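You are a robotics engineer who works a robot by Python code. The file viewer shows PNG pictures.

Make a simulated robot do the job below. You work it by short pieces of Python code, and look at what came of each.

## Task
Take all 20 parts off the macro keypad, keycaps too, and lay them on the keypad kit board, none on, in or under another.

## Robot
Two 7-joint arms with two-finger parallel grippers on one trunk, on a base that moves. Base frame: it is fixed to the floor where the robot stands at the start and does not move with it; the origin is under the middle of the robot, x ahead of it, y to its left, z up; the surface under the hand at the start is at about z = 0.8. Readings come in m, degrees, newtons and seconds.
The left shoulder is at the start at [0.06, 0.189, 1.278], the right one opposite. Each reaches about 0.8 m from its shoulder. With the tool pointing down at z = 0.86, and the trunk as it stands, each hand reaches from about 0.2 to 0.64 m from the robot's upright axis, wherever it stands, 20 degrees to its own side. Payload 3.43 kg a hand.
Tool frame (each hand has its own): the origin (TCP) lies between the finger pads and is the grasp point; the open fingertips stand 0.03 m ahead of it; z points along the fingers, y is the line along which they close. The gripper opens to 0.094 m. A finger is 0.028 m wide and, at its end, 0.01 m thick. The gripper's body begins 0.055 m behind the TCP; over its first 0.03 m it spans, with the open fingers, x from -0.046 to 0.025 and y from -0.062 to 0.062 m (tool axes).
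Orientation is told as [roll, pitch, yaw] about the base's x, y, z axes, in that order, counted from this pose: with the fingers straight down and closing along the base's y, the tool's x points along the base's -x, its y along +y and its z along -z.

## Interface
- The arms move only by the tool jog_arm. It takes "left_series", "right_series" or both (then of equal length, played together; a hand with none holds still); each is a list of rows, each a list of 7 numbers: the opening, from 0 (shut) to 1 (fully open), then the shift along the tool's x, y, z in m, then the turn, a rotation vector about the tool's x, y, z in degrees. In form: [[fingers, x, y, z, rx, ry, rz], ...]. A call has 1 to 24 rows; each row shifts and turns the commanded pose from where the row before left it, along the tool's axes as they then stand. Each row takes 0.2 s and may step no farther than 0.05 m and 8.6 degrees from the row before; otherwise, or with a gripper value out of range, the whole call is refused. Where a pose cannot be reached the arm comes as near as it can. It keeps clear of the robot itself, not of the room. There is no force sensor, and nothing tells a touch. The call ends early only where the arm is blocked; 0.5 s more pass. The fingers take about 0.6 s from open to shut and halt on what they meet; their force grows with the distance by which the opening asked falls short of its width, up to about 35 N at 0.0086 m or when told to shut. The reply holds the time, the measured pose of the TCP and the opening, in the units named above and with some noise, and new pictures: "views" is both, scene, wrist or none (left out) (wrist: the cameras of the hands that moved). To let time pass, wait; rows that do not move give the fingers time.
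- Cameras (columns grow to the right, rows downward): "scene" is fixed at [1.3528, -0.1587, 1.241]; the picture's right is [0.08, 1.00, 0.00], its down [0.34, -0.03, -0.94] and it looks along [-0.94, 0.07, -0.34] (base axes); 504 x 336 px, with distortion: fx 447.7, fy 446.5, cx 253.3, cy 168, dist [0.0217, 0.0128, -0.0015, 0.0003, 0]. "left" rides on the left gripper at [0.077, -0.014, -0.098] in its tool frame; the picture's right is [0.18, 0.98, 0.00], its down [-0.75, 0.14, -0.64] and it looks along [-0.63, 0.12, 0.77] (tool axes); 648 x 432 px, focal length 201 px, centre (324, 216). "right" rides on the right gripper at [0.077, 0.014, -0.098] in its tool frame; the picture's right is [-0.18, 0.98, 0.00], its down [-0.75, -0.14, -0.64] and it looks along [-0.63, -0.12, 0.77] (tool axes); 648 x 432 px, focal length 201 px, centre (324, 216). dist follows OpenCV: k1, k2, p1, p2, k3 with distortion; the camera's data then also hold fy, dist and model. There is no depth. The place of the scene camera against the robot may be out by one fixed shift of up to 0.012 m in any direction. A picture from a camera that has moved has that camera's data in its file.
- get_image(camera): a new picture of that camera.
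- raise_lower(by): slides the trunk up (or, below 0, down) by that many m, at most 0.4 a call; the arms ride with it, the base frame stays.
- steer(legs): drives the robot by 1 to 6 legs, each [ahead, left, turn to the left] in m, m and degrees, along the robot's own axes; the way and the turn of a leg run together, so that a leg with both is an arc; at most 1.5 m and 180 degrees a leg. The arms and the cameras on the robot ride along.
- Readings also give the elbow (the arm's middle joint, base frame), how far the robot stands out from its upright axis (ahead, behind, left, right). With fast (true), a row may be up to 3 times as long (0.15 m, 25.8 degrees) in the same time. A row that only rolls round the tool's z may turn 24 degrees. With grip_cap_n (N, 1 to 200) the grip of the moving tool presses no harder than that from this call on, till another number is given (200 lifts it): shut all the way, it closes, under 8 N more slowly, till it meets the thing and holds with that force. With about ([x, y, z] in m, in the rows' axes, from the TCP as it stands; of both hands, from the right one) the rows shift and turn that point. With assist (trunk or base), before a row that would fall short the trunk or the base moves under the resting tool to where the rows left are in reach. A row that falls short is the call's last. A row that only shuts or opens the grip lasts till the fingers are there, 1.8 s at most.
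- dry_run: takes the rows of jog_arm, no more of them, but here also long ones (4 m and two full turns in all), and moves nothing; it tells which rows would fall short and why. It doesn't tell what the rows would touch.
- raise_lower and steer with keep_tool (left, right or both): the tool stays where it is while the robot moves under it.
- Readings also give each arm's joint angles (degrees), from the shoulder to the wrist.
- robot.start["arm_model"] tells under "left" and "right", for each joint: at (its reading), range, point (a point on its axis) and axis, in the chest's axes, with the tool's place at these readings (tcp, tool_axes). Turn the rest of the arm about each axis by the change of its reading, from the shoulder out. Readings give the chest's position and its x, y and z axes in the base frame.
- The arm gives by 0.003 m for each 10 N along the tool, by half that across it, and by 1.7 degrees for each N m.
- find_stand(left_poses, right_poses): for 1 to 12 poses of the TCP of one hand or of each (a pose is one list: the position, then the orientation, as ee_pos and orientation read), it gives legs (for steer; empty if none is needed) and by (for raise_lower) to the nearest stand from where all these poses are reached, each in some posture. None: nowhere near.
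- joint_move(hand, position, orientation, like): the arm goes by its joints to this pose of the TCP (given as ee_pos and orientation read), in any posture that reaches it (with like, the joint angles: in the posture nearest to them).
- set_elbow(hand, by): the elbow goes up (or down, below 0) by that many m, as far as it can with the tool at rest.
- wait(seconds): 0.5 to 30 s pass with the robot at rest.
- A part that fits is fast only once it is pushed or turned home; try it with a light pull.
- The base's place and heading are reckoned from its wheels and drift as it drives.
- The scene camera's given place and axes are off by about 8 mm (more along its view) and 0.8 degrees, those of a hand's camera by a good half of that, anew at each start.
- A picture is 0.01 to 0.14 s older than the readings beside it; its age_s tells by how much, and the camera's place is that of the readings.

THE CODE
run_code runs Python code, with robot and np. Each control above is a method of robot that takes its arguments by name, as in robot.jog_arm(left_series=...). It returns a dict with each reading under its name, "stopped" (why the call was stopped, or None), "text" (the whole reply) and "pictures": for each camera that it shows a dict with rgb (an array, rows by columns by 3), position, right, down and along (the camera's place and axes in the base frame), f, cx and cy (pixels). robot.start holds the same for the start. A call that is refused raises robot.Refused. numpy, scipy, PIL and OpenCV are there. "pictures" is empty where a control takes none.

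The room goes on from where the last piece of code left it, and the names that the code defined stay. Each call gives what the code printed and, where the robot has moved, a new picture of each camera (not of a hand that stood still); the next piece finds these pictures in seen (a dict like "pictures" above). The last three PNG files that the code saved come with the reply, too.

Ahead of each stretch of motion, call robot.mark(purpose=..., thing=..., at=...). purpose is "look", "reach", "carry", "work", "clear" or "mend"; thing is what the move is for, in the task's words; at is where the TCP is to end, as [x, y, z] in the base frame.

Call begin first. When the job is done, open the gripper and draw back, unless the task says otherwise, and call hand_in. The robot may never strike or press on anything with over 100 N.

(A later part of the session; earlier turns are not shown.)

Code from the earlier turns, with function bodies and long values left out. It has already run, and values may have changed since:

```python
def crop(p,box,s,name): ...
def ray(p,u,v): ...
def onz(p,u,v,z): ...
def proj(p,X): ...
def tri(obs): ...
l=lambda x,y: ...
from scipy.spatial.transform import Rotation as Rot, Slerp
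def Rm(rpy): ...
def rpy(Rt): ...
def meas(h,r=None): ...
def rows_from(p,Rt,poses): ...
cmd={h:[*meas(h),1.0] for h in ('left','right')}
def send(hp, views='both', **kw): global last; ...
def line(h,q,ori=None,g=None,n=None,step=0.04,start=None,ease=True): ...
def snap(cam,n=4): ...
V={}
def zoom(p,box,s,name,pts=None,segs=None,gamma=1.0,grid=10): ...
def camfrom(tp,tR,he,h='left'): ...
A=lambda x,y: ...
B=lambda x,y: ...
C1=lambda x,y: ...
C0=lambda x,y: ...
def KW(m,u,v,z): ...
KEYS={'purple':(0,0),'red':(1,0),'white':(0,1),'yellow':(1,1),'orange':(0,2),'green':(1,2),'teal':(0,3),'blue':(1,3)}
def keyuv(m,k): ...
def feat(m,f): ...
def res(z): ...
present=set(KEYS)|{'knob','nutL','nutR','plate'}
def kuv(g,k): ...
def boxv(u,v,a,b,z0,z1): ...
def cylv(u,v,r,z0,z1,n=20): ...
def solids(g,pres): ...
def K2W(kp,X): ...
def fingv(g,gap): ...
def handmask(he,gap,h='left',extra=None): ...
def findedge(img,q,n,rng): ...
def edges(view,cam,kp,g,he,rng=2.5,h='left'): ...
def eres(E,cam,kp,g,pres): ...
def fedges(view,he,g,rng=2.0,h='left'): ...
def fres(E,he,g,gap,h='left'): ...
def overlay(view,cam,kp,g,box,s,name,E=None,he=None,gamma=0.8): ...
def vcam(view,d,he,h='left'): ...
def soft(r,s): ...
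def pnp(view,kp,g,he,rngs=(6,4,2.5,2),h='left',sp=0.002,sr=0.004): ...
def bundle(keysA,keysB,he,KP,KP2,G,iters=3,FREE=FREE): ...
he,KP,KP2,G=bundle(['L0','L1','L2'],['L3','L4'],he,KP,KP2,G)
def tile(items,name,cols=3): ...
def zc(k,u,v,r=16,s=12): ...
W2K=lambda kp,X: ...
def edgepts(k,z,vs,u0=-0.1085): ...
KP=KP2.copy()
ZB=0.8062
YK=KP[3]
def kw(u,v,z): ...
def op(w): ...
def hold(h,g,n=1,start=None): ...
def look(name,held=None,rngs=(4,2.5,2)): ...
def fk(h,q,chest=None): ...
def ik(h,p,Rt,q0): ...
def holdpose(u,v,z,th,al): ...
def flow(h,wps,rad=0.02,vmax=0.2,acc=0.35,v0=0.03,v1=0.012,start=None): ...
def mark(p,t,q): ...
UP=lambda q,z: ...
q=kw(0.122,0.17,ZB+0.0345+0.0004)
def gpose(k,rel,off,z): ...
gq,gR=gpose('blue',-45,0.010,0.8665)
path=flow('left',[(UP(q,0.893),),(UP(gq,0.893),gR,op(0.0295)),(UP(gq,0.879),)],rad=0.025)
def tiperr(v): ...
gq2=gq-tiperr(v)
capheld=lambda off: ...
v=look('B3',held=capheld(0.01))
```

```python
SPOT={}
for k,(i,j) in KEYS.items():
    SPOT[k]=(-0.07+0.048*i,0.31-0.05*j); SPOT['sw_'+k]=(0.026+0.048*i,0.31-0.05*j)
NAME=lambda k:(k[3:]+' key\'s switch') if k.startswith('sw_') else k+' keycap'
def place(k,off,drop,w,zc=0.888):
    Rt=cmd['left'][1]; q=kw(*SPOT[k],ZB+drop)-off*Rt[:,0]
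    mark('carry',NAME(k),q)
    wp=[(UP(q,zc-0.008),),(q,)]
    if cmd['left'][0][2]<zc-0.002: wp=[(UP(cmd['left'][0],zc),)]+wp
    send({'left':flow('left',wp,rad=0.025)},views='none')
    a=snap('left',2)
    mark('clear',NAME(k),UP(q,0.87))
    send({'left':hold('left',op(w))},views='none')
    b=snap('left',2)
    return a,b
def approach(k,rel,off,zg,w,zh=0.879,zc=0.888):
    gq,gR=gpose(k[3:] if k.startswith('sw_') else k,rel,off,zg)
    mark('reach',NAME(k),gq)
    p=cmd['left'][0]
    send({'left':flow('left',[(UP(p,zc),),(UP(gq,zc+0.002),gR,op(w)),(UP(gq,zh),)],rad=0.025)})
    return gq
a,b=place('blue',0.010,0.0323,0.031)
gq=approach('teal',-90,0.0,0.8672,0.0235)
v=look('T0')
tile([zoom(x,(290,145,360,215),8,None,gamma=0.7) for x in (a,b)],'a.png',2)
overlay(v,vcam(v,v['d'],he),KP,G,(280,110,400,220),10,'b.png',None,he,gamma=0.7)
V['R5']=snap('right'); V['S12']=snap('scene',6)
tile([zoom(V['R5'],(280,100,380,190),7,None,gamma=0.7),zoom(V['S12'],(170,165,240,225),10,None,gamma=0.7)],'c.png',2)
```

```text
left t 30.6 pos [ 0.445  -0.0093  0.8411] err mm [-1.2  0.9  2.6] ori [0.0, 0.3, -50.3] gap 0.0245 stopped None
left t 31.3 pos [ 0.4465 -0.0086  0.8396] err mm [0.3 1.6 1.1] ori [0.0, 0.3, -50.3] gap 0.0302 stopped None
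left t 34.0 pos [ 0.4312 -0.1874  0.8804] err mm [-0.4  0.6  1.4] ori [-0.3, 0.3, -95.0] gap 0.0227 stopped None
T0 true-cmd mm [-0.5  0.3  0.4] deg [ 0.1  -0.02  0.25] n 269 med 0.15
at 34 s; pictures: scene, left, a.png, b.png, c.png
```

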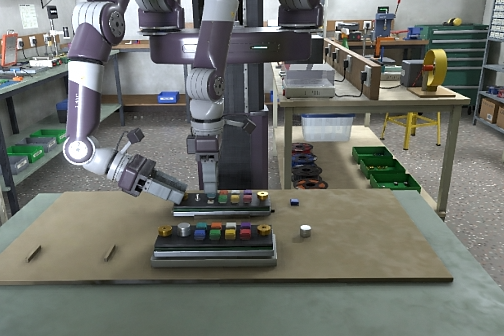

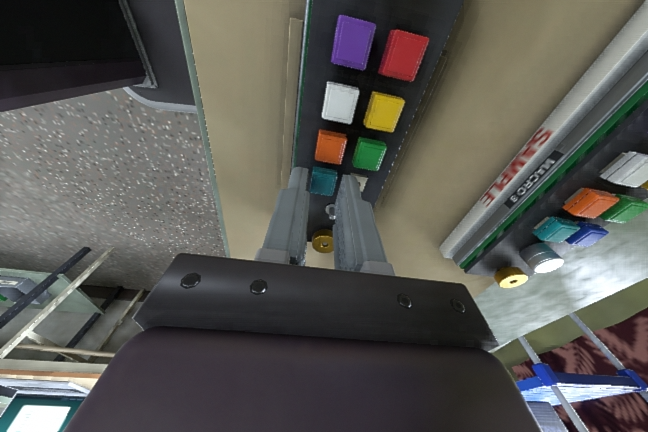

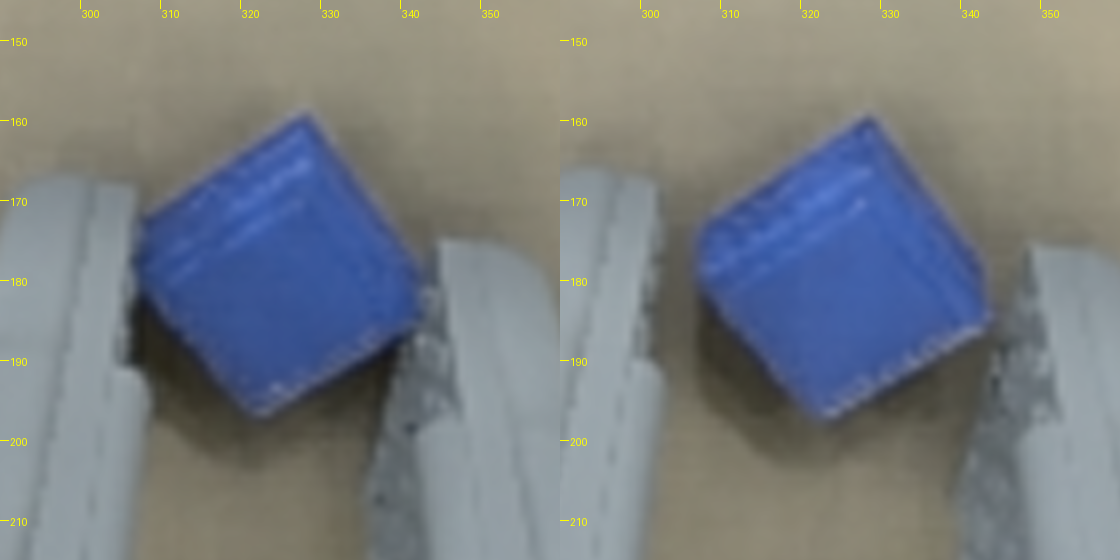

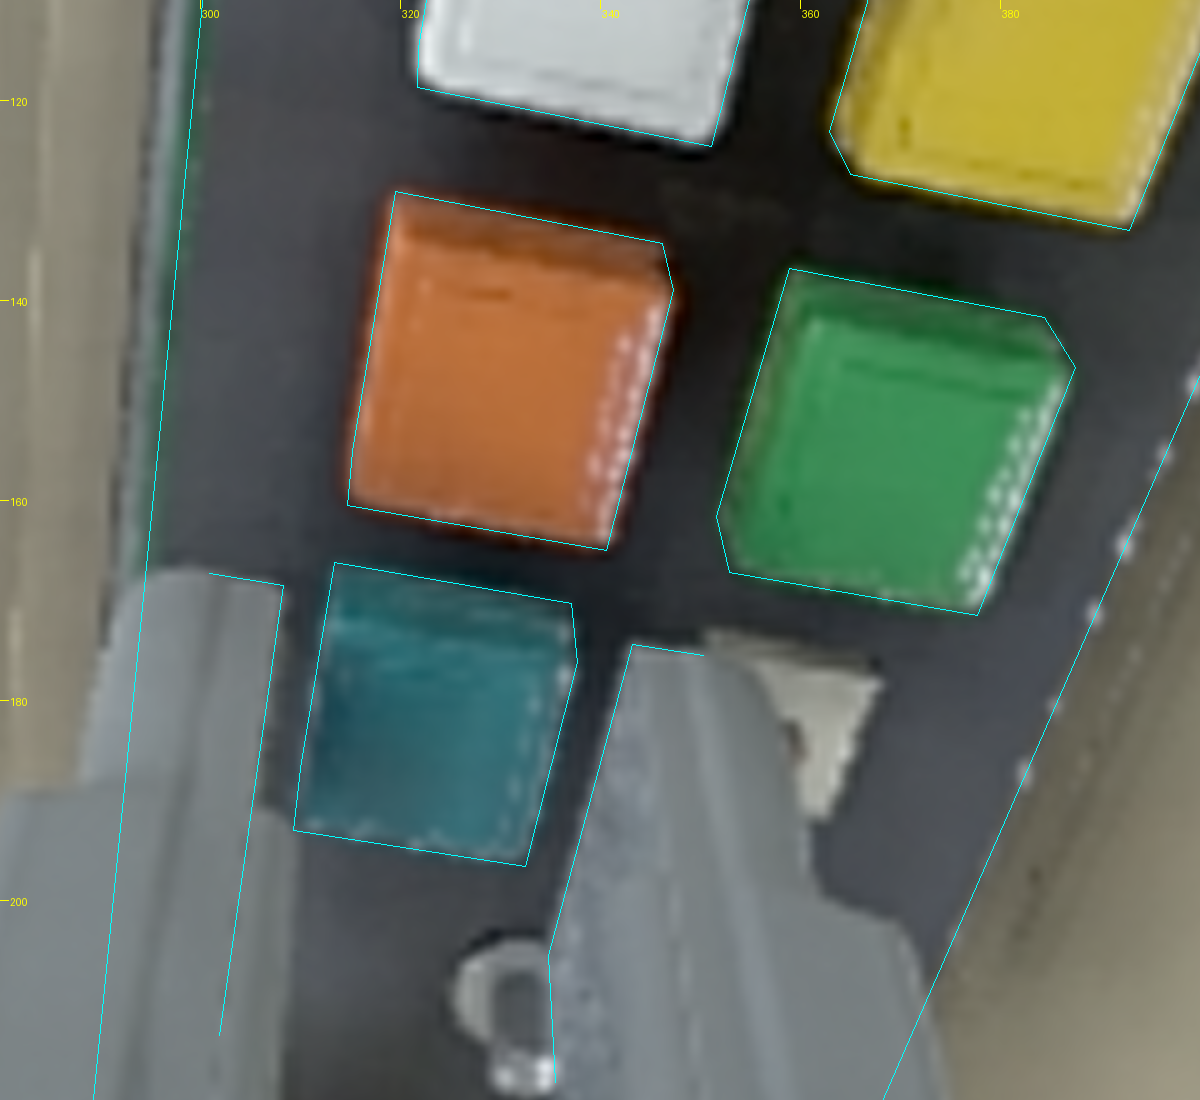

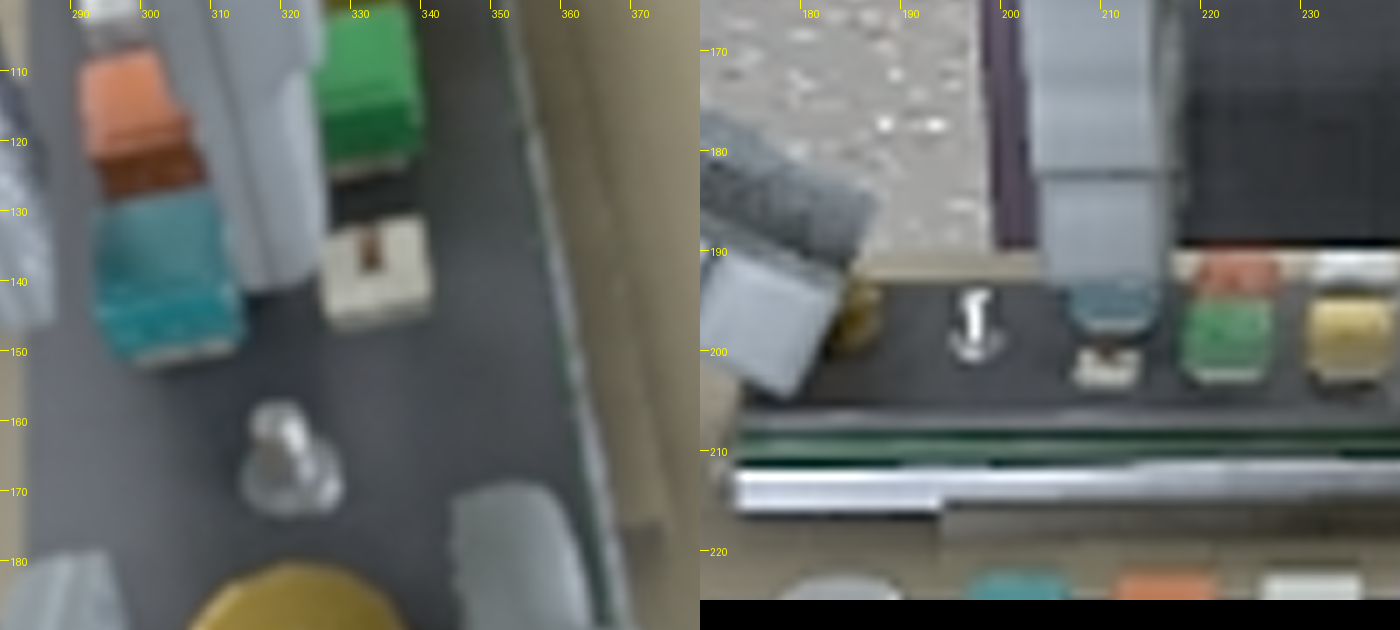

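```python
def pick(k,gq,v,off,zl=0.888,hw=0.013):
    g2=gq-tiperr(v)
    send({'left':flow('left',[(UP(g2,g2[2]+0.008),),(g2,)],rad=0.003,vmax=0.04)},views='none')
    v1=look(k+'1'); e=cmd['left'][0]+tiperr(v1)-gq; print('tip error mm',np.round(e*1e3,1))
    if np.abs(e).max()>0.0022: raise RuntimeError('off target')
    mark('work',NAME(k),UP(g2,zl))
    send({'left':hold('left',0.0)},views='none')
    v2=snap('left',2)
    send({'left':flow('left',[(UP(g2,zl),)],vmax=0.035,v0=0.015,v1=0.02)})
    present.discard(k)
    v3=look(k+'3',held=boxv(off,0,hw,hw,0.021,0.033))
    R_=snap('right',2); S_=snap('scene',4)
    tile([zoom(x,(285,130,365,220),6,None,gamma=0.7) for x in (v1,v2,v3)]+[zoom(R_,(280,80,360,170),6,None,gamma=0.7),zoom(S_,(180,160,276,226),5,None,gamma=0.7)],'a.png',3)
    return cmd['left'][0][2]*0+(g2[2]+tiperr(v1)[2])
zt=pick('teal',gq,v,0.0); print(zt)
```

```text
left t 34.8 pos [ 0.4331 -0.1876  0.8667] err mm [ 1.   0.7 -0.1] ori [-0.3, 0.3, -95.0] gap 0.0227 stopped None
teal1 true-cmd mm [ 0.4 -0.   0.7] deg [ 0.16 -0.01  0.32] n 288 med 0.15
tip error mm [ 0.8 -0.3  0.3]
left t 35.3 pos [ 0.4326 -0.1874  0.8664] err mm [ 0.5  0.9 -0.4] ori [-0.4, 0.2, -95.0] gap 0.0178 stopped None
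left t 36.5 pos [ 0.4326 -0.187   0.8885] err mm [0.5 1.3 0.5] ori [-0.3, 0.3, -95.1] gap 0.0178 stopped None
teal3 true-cmd mm [ 0.1  1.4 -0.6] deg [ 0.08 -0.05  0.29] n 241 med 0.14
0.8675231936102086
at 36 s; pictures: scene, left, a.png
```

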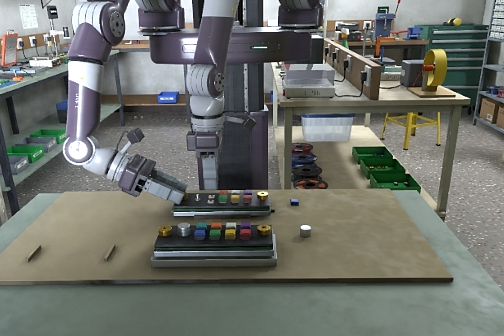

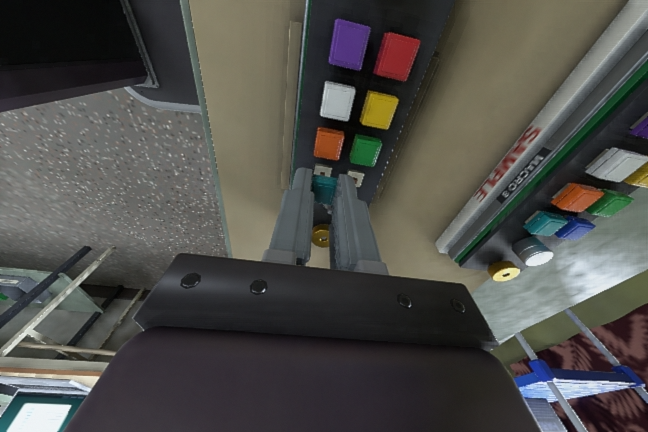

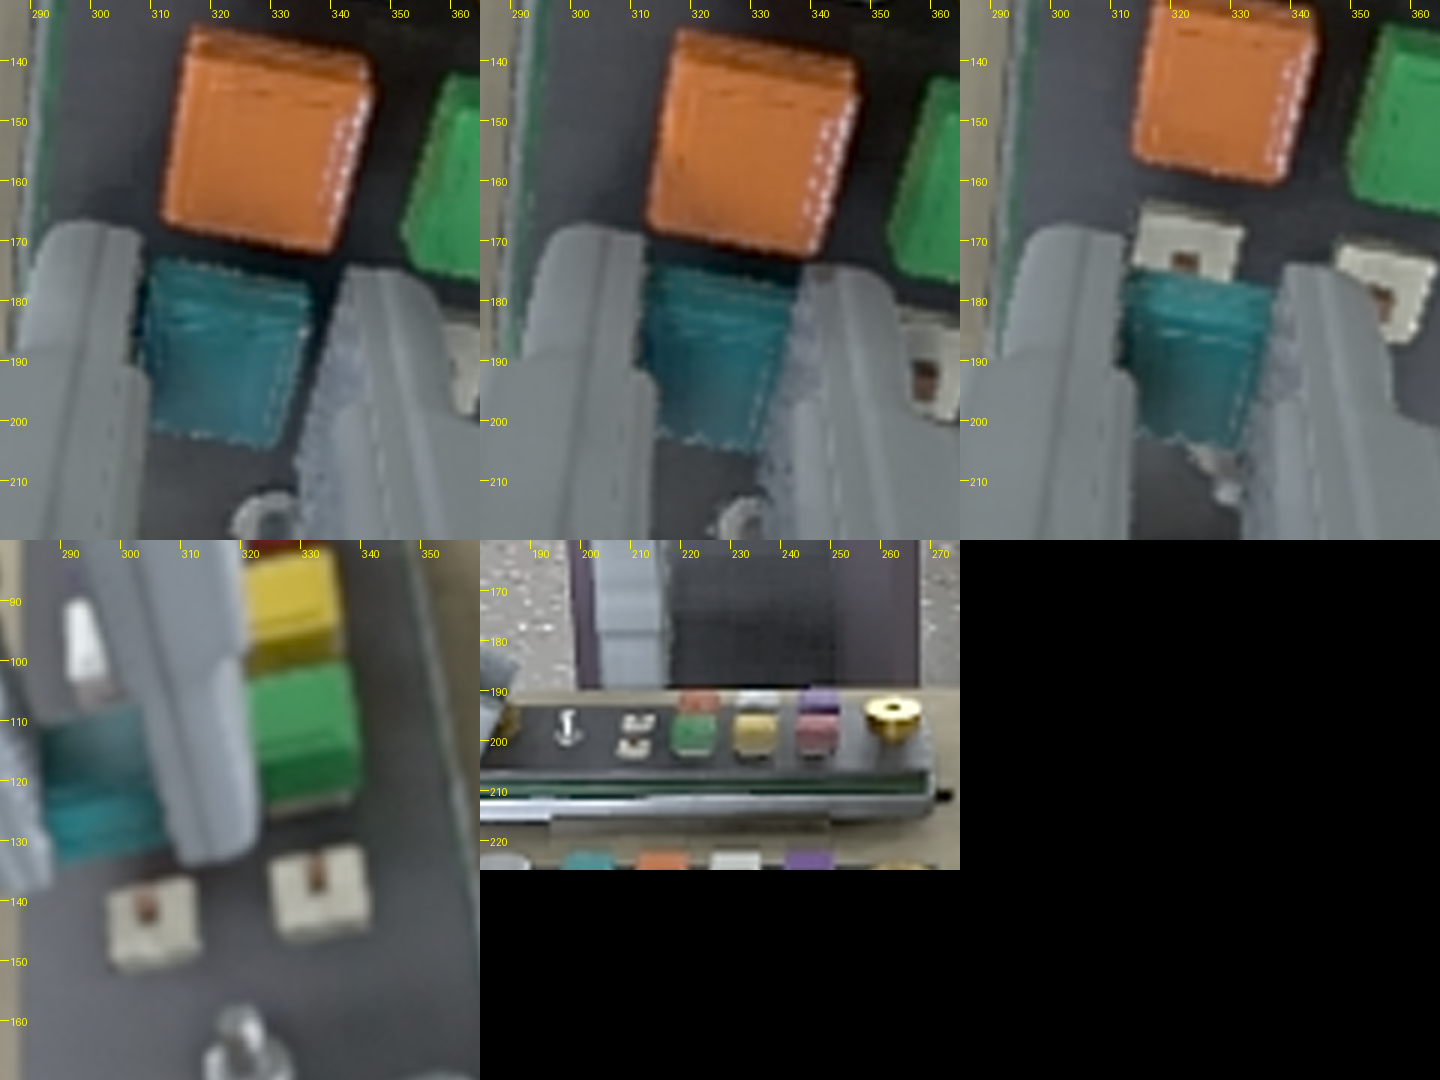

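```python
a,b=place('teal',0.0,zt-0.835+0.0004,0.0245)
gq=approach('sw_blue',-90,0.0,0.8620,0.0162,zh=0.874)
v=look('SB0')
G.update(sw=0.007,zs0=0.0,zs=0.004)
present|={'sw_'+k for k in KEYS}
for k in ('SB0','teal3'): V[k]['pres']=set(present)
tile([zoom(x,(290,145,360,215),8,None,gamma=0.7) for x in (a,b)],'a.png',2)
overlay(v,vcam(v,v['d'],he),KP,G,(260,130,370,220),12,'b.png',None,he,gamma=0.7)
V['R5']=snap('right'); V['S12']=snap('scene',6)
tile([zoom(V['R5'],(290,110,360,170),12,None,gamma=0.5),zoom(V['S12'],(190,180,230,225),16,None,gamma=0.7)],'c.png',2)
```

```text
left t 38.7 pos [0.391  0.0031 0.8409] err mm [-1.   1.3  1.8] ori [-0.4, 0.1, -94.9] gap 0.0178 stopped None
left t 39.3 pos [0.3919 0.0028 0.8389] err mm [-0.1  1.  -0.2] ori [0.1, -0.1, -95.1] gap 0.0235 stopped None
left t 42.1 pos [ 0.4574 -0.1895  0.8742] err mm [-1.1  0.9  0.2] ori [-0.1, 0.3, -95.0] gap 0.0163 stopped None
SB0 true-cmd mm [-0.2  1.   0.4] deg [0.01 0.   0.4 ] n 272 med 0.16
at 42 s; pictures: scene, left, a.png, b.png, c.png
```

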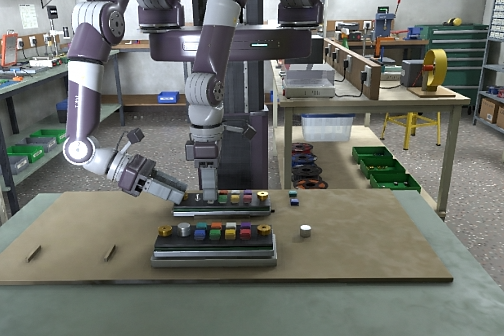

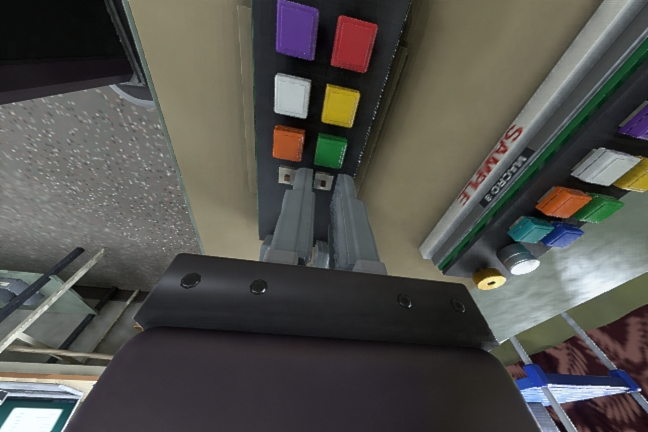

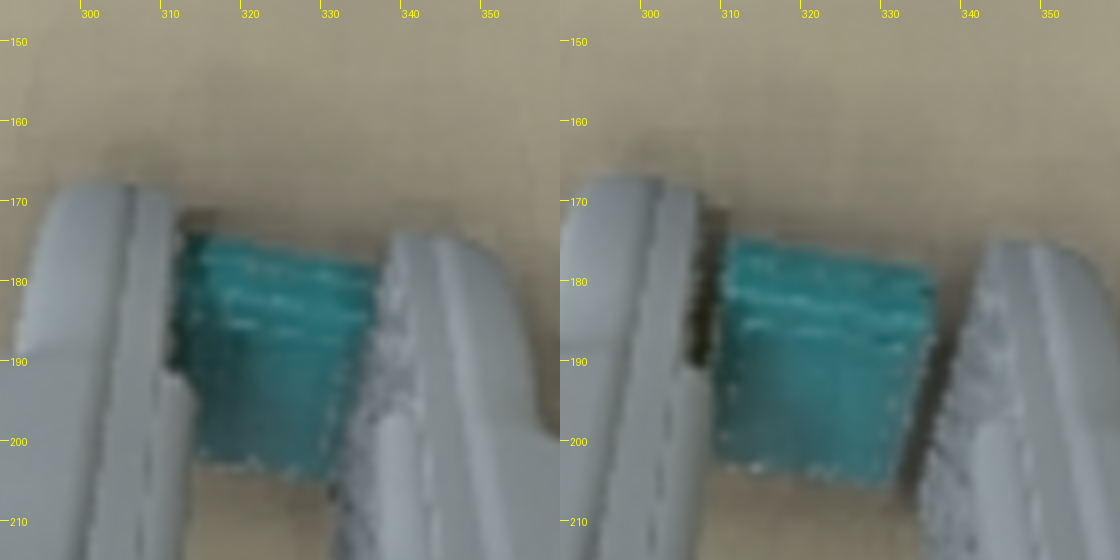

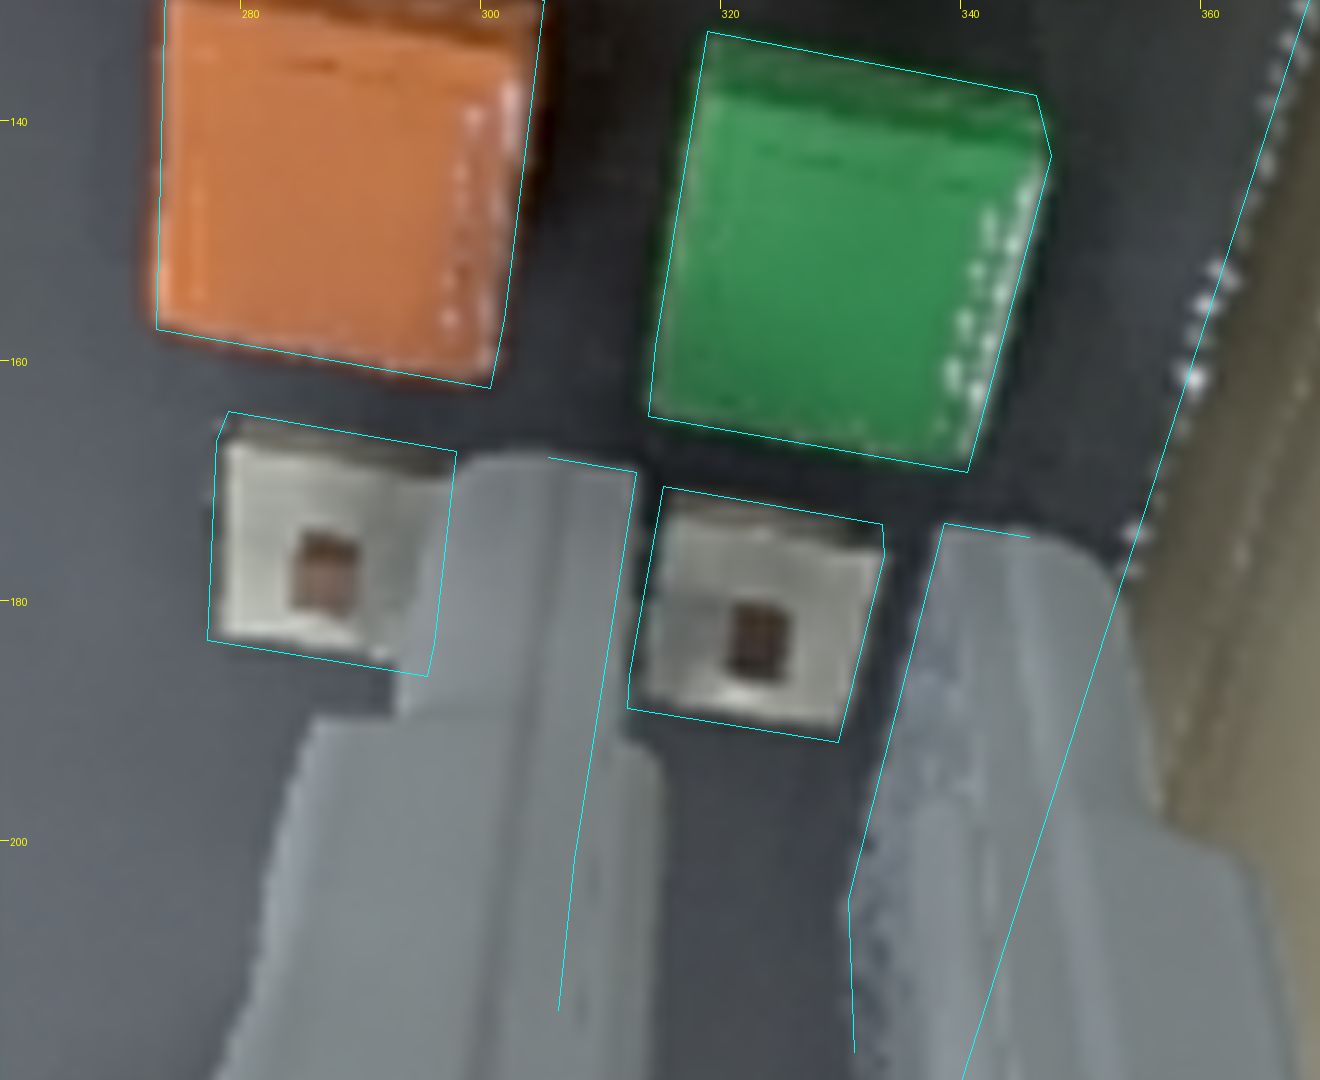

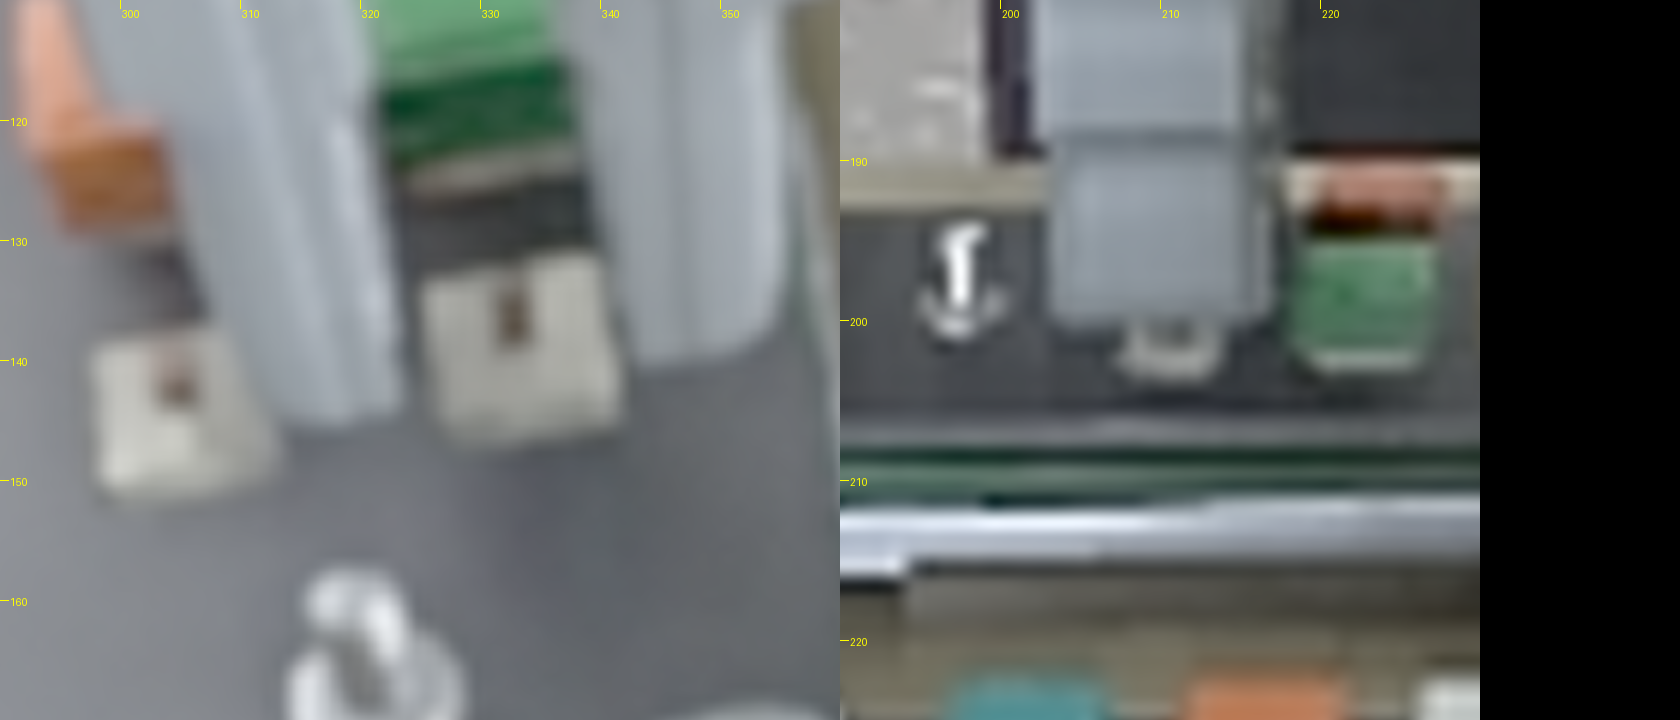

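```python
G.update(sw=0.0065)
k='sw_blue'
g2=gq-tiperr(v)
send({'left':flow('left',[(UP(g2,g2[2]+0.008),),(g2,)],rad=0.003,vmax=0.03)},views='none')
v1=look(k+'1'); e=cmd['left'][0]+tiperr(v1)-gq; print('tip error mm',np.round(e*1e3,1))
if np.abs(e).max()>0.0015: raise RuntimeError('off target')
mark('work',NAME(k),UP(g2,0.888))
send({'left':hold('left',0.0)},views='none')
v2=look(k+'2')
send({'left':line('left',g2+[0,0,0.007],n=4,ease=False)})
v3=look(k+'3')
R_=snap('right',2); S_=snap('scene',4)
tile([zoom(x,(285,130,365,220),6,None,gamma=0.7) for x in (v1,v2,v3)]+[zoom(R_,(280,80,360,170),6,None,gamma=0.7),zoom(S_,(180,160,276,226),5,None,gamma=0.7)],'a.png',3)
```

```text
left t 43.0 pos [ 0.458  -0.1903  0.8637] err mm [-0.7  1.1  2.1] ori [-0.1, 0.3, -95.0] gap 0.0163 stopped None
sw_blue1 true-cmd mm [-0.1  0.4  1.7] deg [ 0.1  -0.12  0.43] n 293 med 0.16
tip error mm [ 0.1 -0.5  1.4]
left t 43.5 pos [ 0.458  -0.1907  0.8637] err mm [-0.7  0.7  2.1] ori [0.0, 0.2, -95.0] gap 0.0117 stopped None
sw_blue2 true-cmd mm [-0.1  0.   1.6] deg [ 0.08 -0.1   0.44] n 290 med 0.15
left t 44.5 pos [ 0.4585 -0.1922  0.8671] err mm [-0.2 -0.8 -1.5] ori [0.0, 0.2, -95.0] gap 0.0028 stopped None
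sw_blue3 true-cmd mm [-0.4  0.2 -1.7] deg [ 0.05 -0.11  0.5 ] n 281 med 0.14
at 45 s; pictures: scene, left, a.png
```

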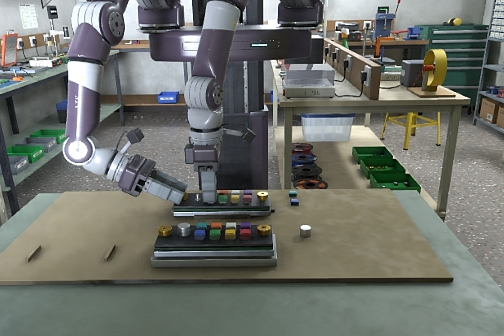

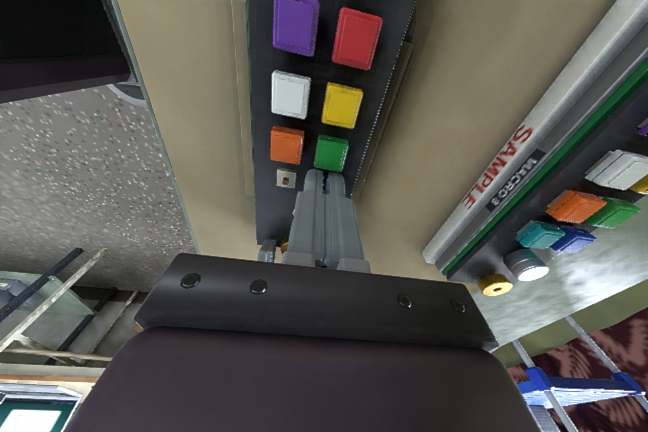

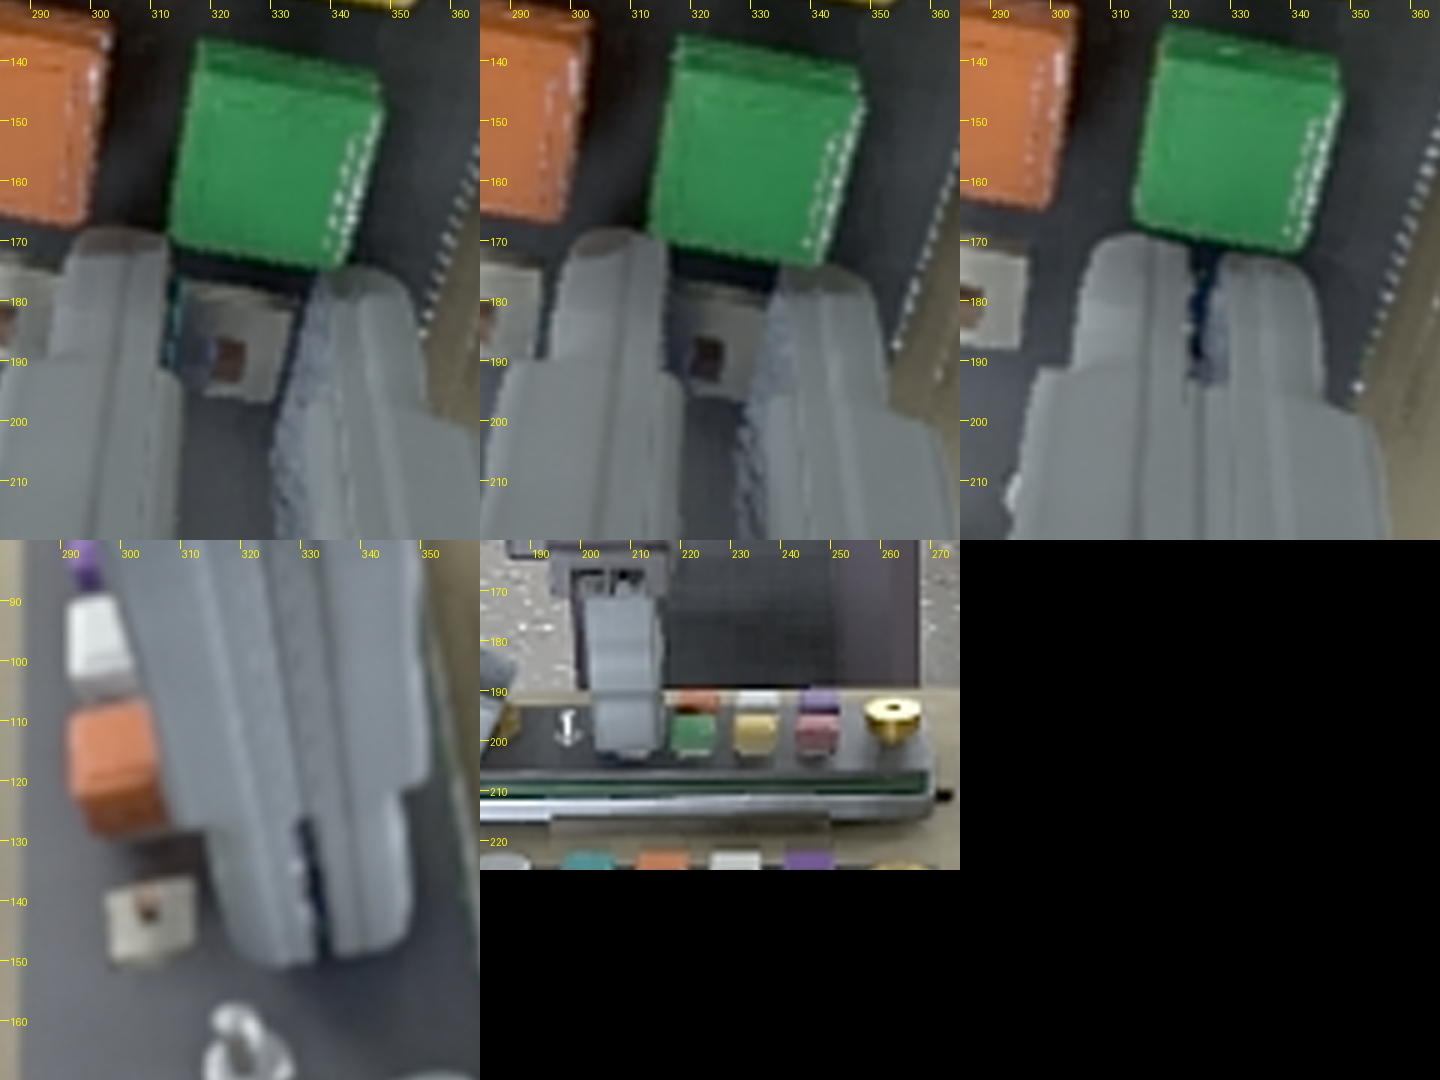

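```python
send({'left':line('left',cmd['left'][0]+[0,0,0.002],n=3,ease=False)})
v4=look(k+'4')
R_=snap('right',2); S_=snap('scene',4)
tile([zoom(x,(285,130,365,220),6,None,gamma=0.7) for x in (v3,v4)]+[zoom(R_,(280,80,360,170),6,None,gamma=0.7),zoom(S_,(180,160,276,226),5,None,gamma=0.7)],'a.png',2)
```

```text
left t 45.7 pos [ 0.4564 -0.1917  0.8719] err mm [-2.3 -0.3  1.3] ori [-0.1, 0.3, -95.0] gap 0.0 stopped None
sw_blue4 true-cmd mm [-0.9  0.7  1.1] deg [0.09 0.05 0.18] n 283 med 0.17
at 46 s; pictures: scene, left, a.png
```

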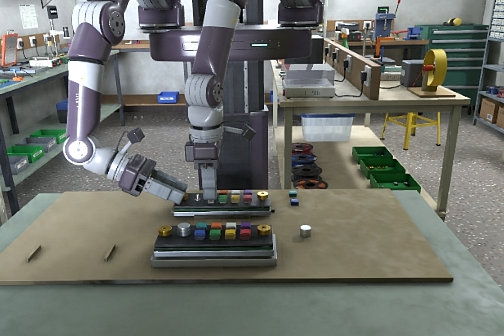

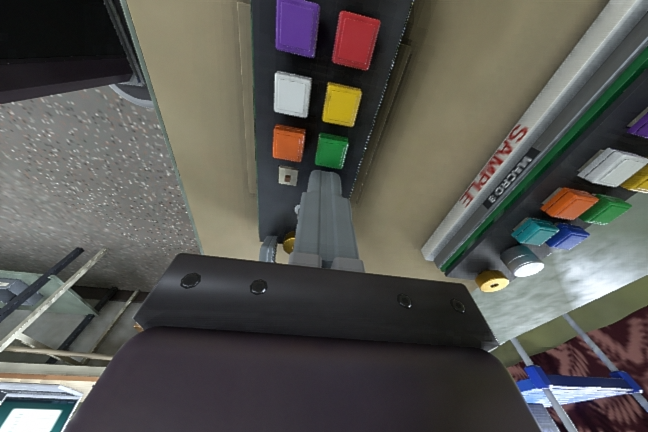

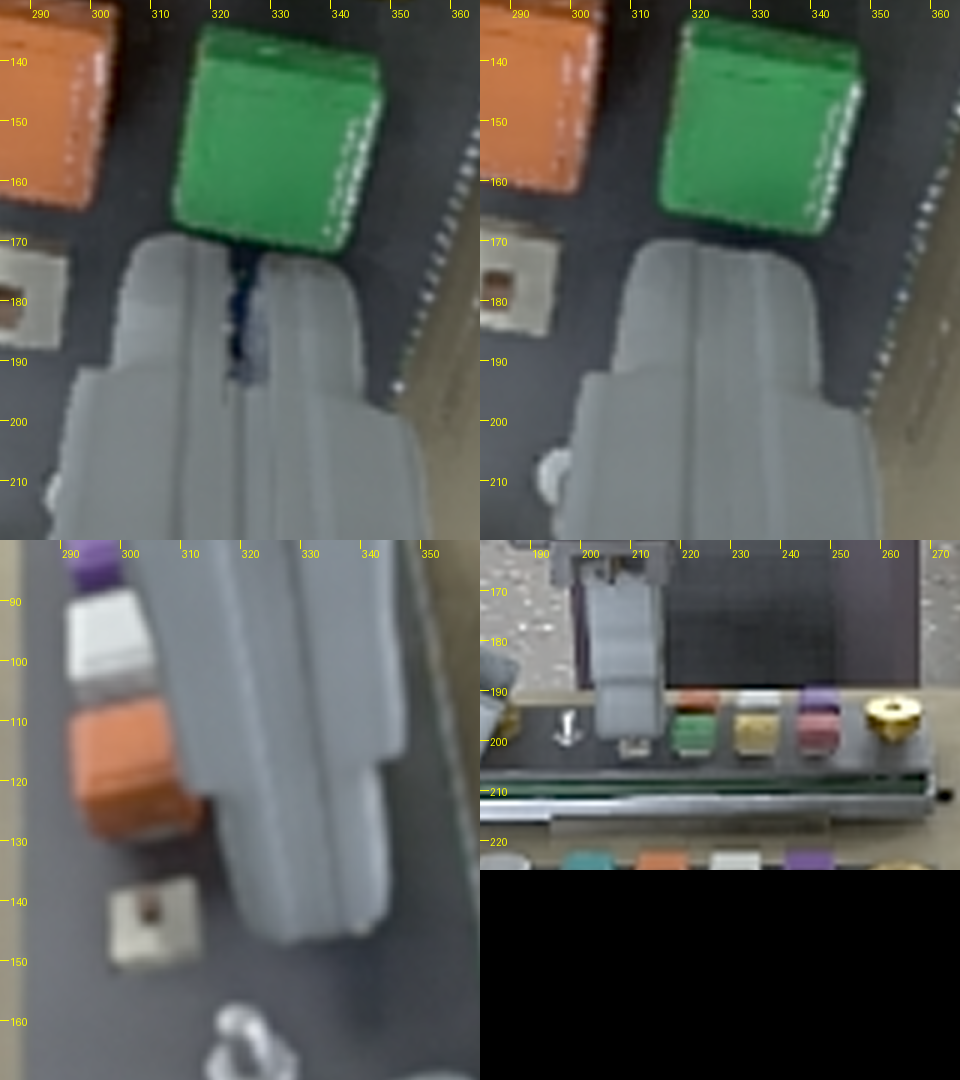

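```python
def diagpose(k,tilt=12,ov=0.0029,zlow=0.8362):
    Rf=Rm([0,0,YK-45]); Rt=Rf@Rot.from_euler('y',-tilt,degrees=True).as_matrix()
    low=kw(*kuv(G,k),zlow)+ov*Rf[:,0]
    return low-Rt@np.array([0.0137,0,0.03]),Rt
def approach2(k,gq,gR,w,dh=0.012,zc=0.888,purpose='reach'):
    mark(purpose,NAME(k),gq); p=cmd['left'][0]
    path=flow('left',[(UP(p,zc),),(UP(gq,zc+0.002),gR,op(w)),(gq+[0,0,dh],)],rad=0.025)
    send({'left':path})
gq,gR=diagpose('green'); print(gq,rpy(gR))
mark('reach','green keycap',gq)
p=cmd['left'][0]
path=flow('left',[(UP(p,0.882),None,0.1),(UP(gq,0.886),gR,op(0.0305)),(gq+[0,0,0.012],)],rad=0.006)
print(len(path),robot.dry_run(left_series=rows_from(*cmd['left'][:2],path))['text'])
send({'left':path})
v=look('G0')
overlay(v,vcam(v,v['d'],he),KP,G,(260,100,400,220),9,'b.png',None,he,gamma=0.7)
```

```text
[ 0.4636 -0.1668  0.8684] [  0.     -12.     -50.1457]
9 every row is in reach
left t 47.8 pos [ 0.465  -0.1667  0.8811] err mm [1.4 0.1 0.7] ori [-0.1, -11.8, -50.1] gap 0.0298 stopped None
G0 true-cmd mm [0.5 0.7 0.1] deg [ 0.22  0.1  -0.05] n 311 med 0.18
at 48 s; pictures: scene, left, b.png
```

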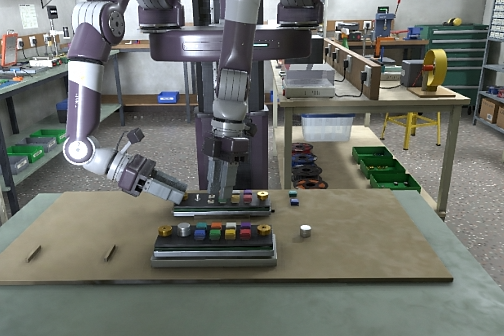

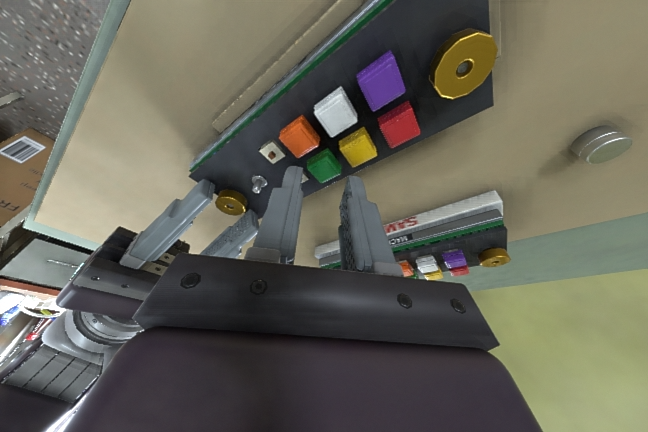

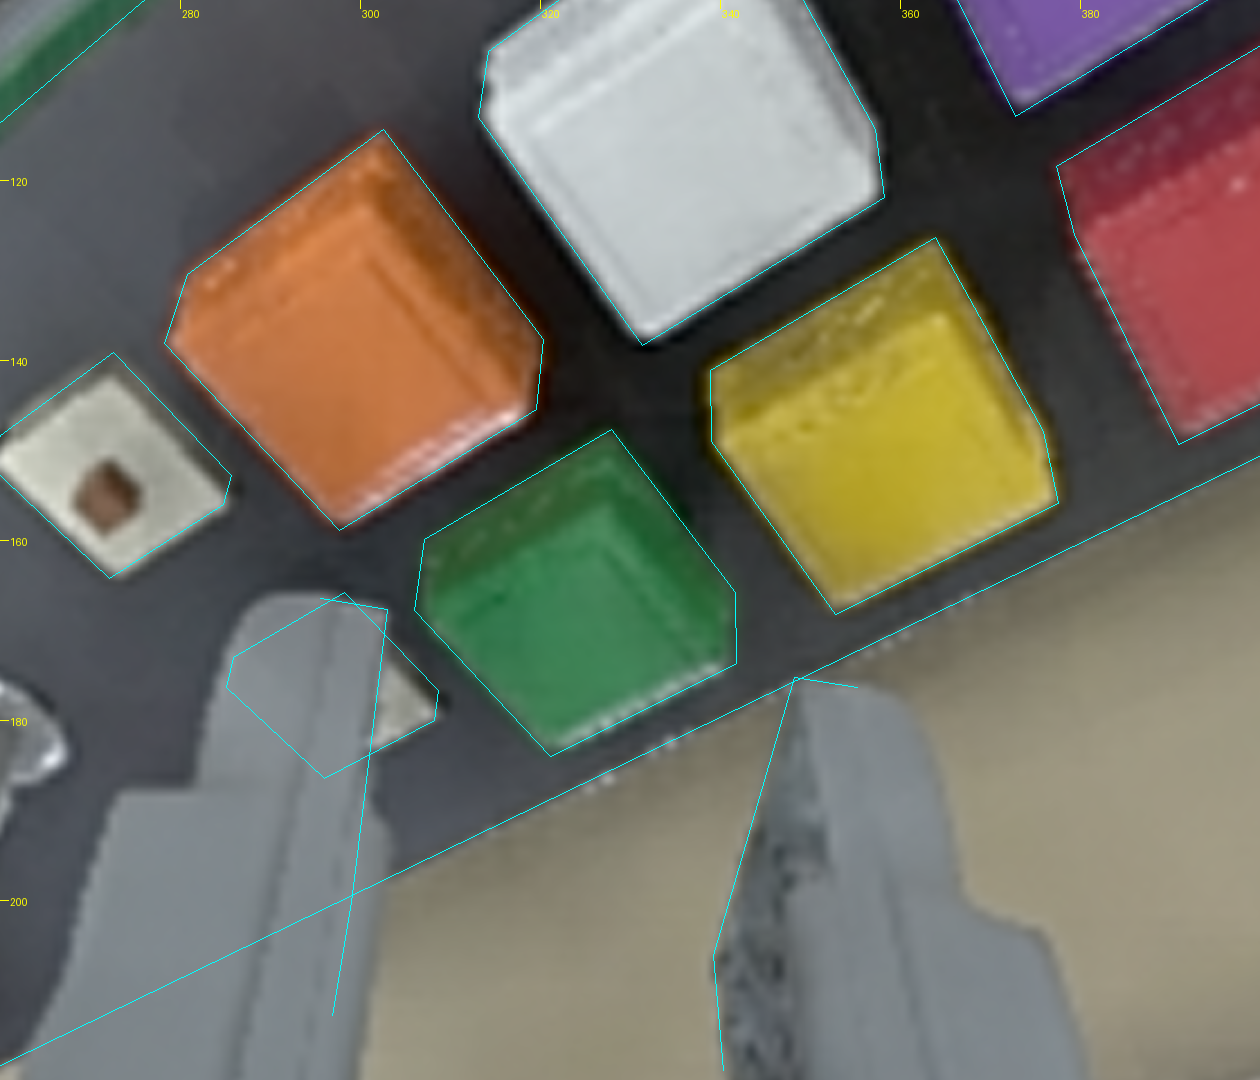

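```python
def pick(k,gq,v,dl=0.021,tol=0.0018):
    global REL
    g2=gq-tiperr(v)
    send({'left':flow('left',[(g2+[0,0,0.008],),(g2,)],rad=0.003,vmax=0.04)},views='none')
    v1=look(k+'1'); e=cmd['left'][0]+tiperr(v1)-gq; print('tip error mm',np.round(e*1e3,1))
    if np.abs(e).max()>tol:
        overlay(v1,vcam(v1,v1['d'],he),KP,G,(260,100,400,220),9,'b.png',None,he,gamma=0.7); raise RuntimeError('off target')
    REL=gq+e-kw(*kuv(G,k),KP[2]+G['zb'])
    mark('work',NAME(k),g2+[0,0,dl])
    send({'left':hold('left',0.0)},views='none')
    v2=snap('left',2)
    send({'left':flow('left',[(g2+[0,0,dl],)],vmax=0.035,v0=0.015,v1=0.02)})
    present.discard(k)
    cl=cmd['left'][1].T@(-REL+[0,0,0.0045])
    v3=look(k+'3',held=boxv(cl[0],cl[1],0.013,0.013,cl[2]-0.006,cl[2]+0.006))
    R_=snap('right',2); S_=snap('scene',4)
    tile([zoom(x,(285,130,365,220),6,None,gamma=0.7) for x in (v1,v2,v3)]+[zoom(R_,(280,70,360,160),6,None,gamma=0.7),zoom(S_,(180,160,276,226),5,None,gamma=0.7)],'a.png',3)
def place(k,w,zc=0.888,dz=0.0006):
    q=kw(*SPOT[k],ZB+dz)+REL
    mark('carry',NAME(k),q)
    wp=[(UP(q,zc-0.008),),(q,)]
    send({'left':flow('left',wp,rad=0.025)},views='none')
    a=snap('left',2)
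    mark('clear',NAME(k),UP(q,0.87))
    send({'left':hold('left',op(w))},views='none')
    b=snap('left',2)
    tile([zoom(x,(290,145,360,215),6,None,gamma=0.7) for x in (a,b)],'c.png',2)
pick('green',gq,v)
```

```text
left t 48.8 pos [ 0.4628 -0.1656  0.869 ] err mm [-0.4  2.   0.7] ori [0.0, -11.8, -50.3] gap 0.0298 stopped None
green1 true-cmd mm [0.2 1.  0.4] deg [ 0.36  0.15 -0.05] n 300 med 0.19
tip error mm [-0.3  0.4  0.2]
left t 49.3 pos [ 0.4626 -0.166   0.8693] err mm [-0.6  1.6  1. ] ori [0.1, -11.8, -50.3] gap 0.0244 stopped None
left t 50.5 pos [ 0.4632 -0.1664  0.8903] err mm [0.  1.2 1. ] ori [0.0, -11.7, -50.3] gap 0.0244 stopped None
green3 true-cmd mm [0.1 0.4 0.5] deg [ 0.26  0.09 -0.15] n 284 med 0.2
at 51 s; pictures: scene, left, a.png
```

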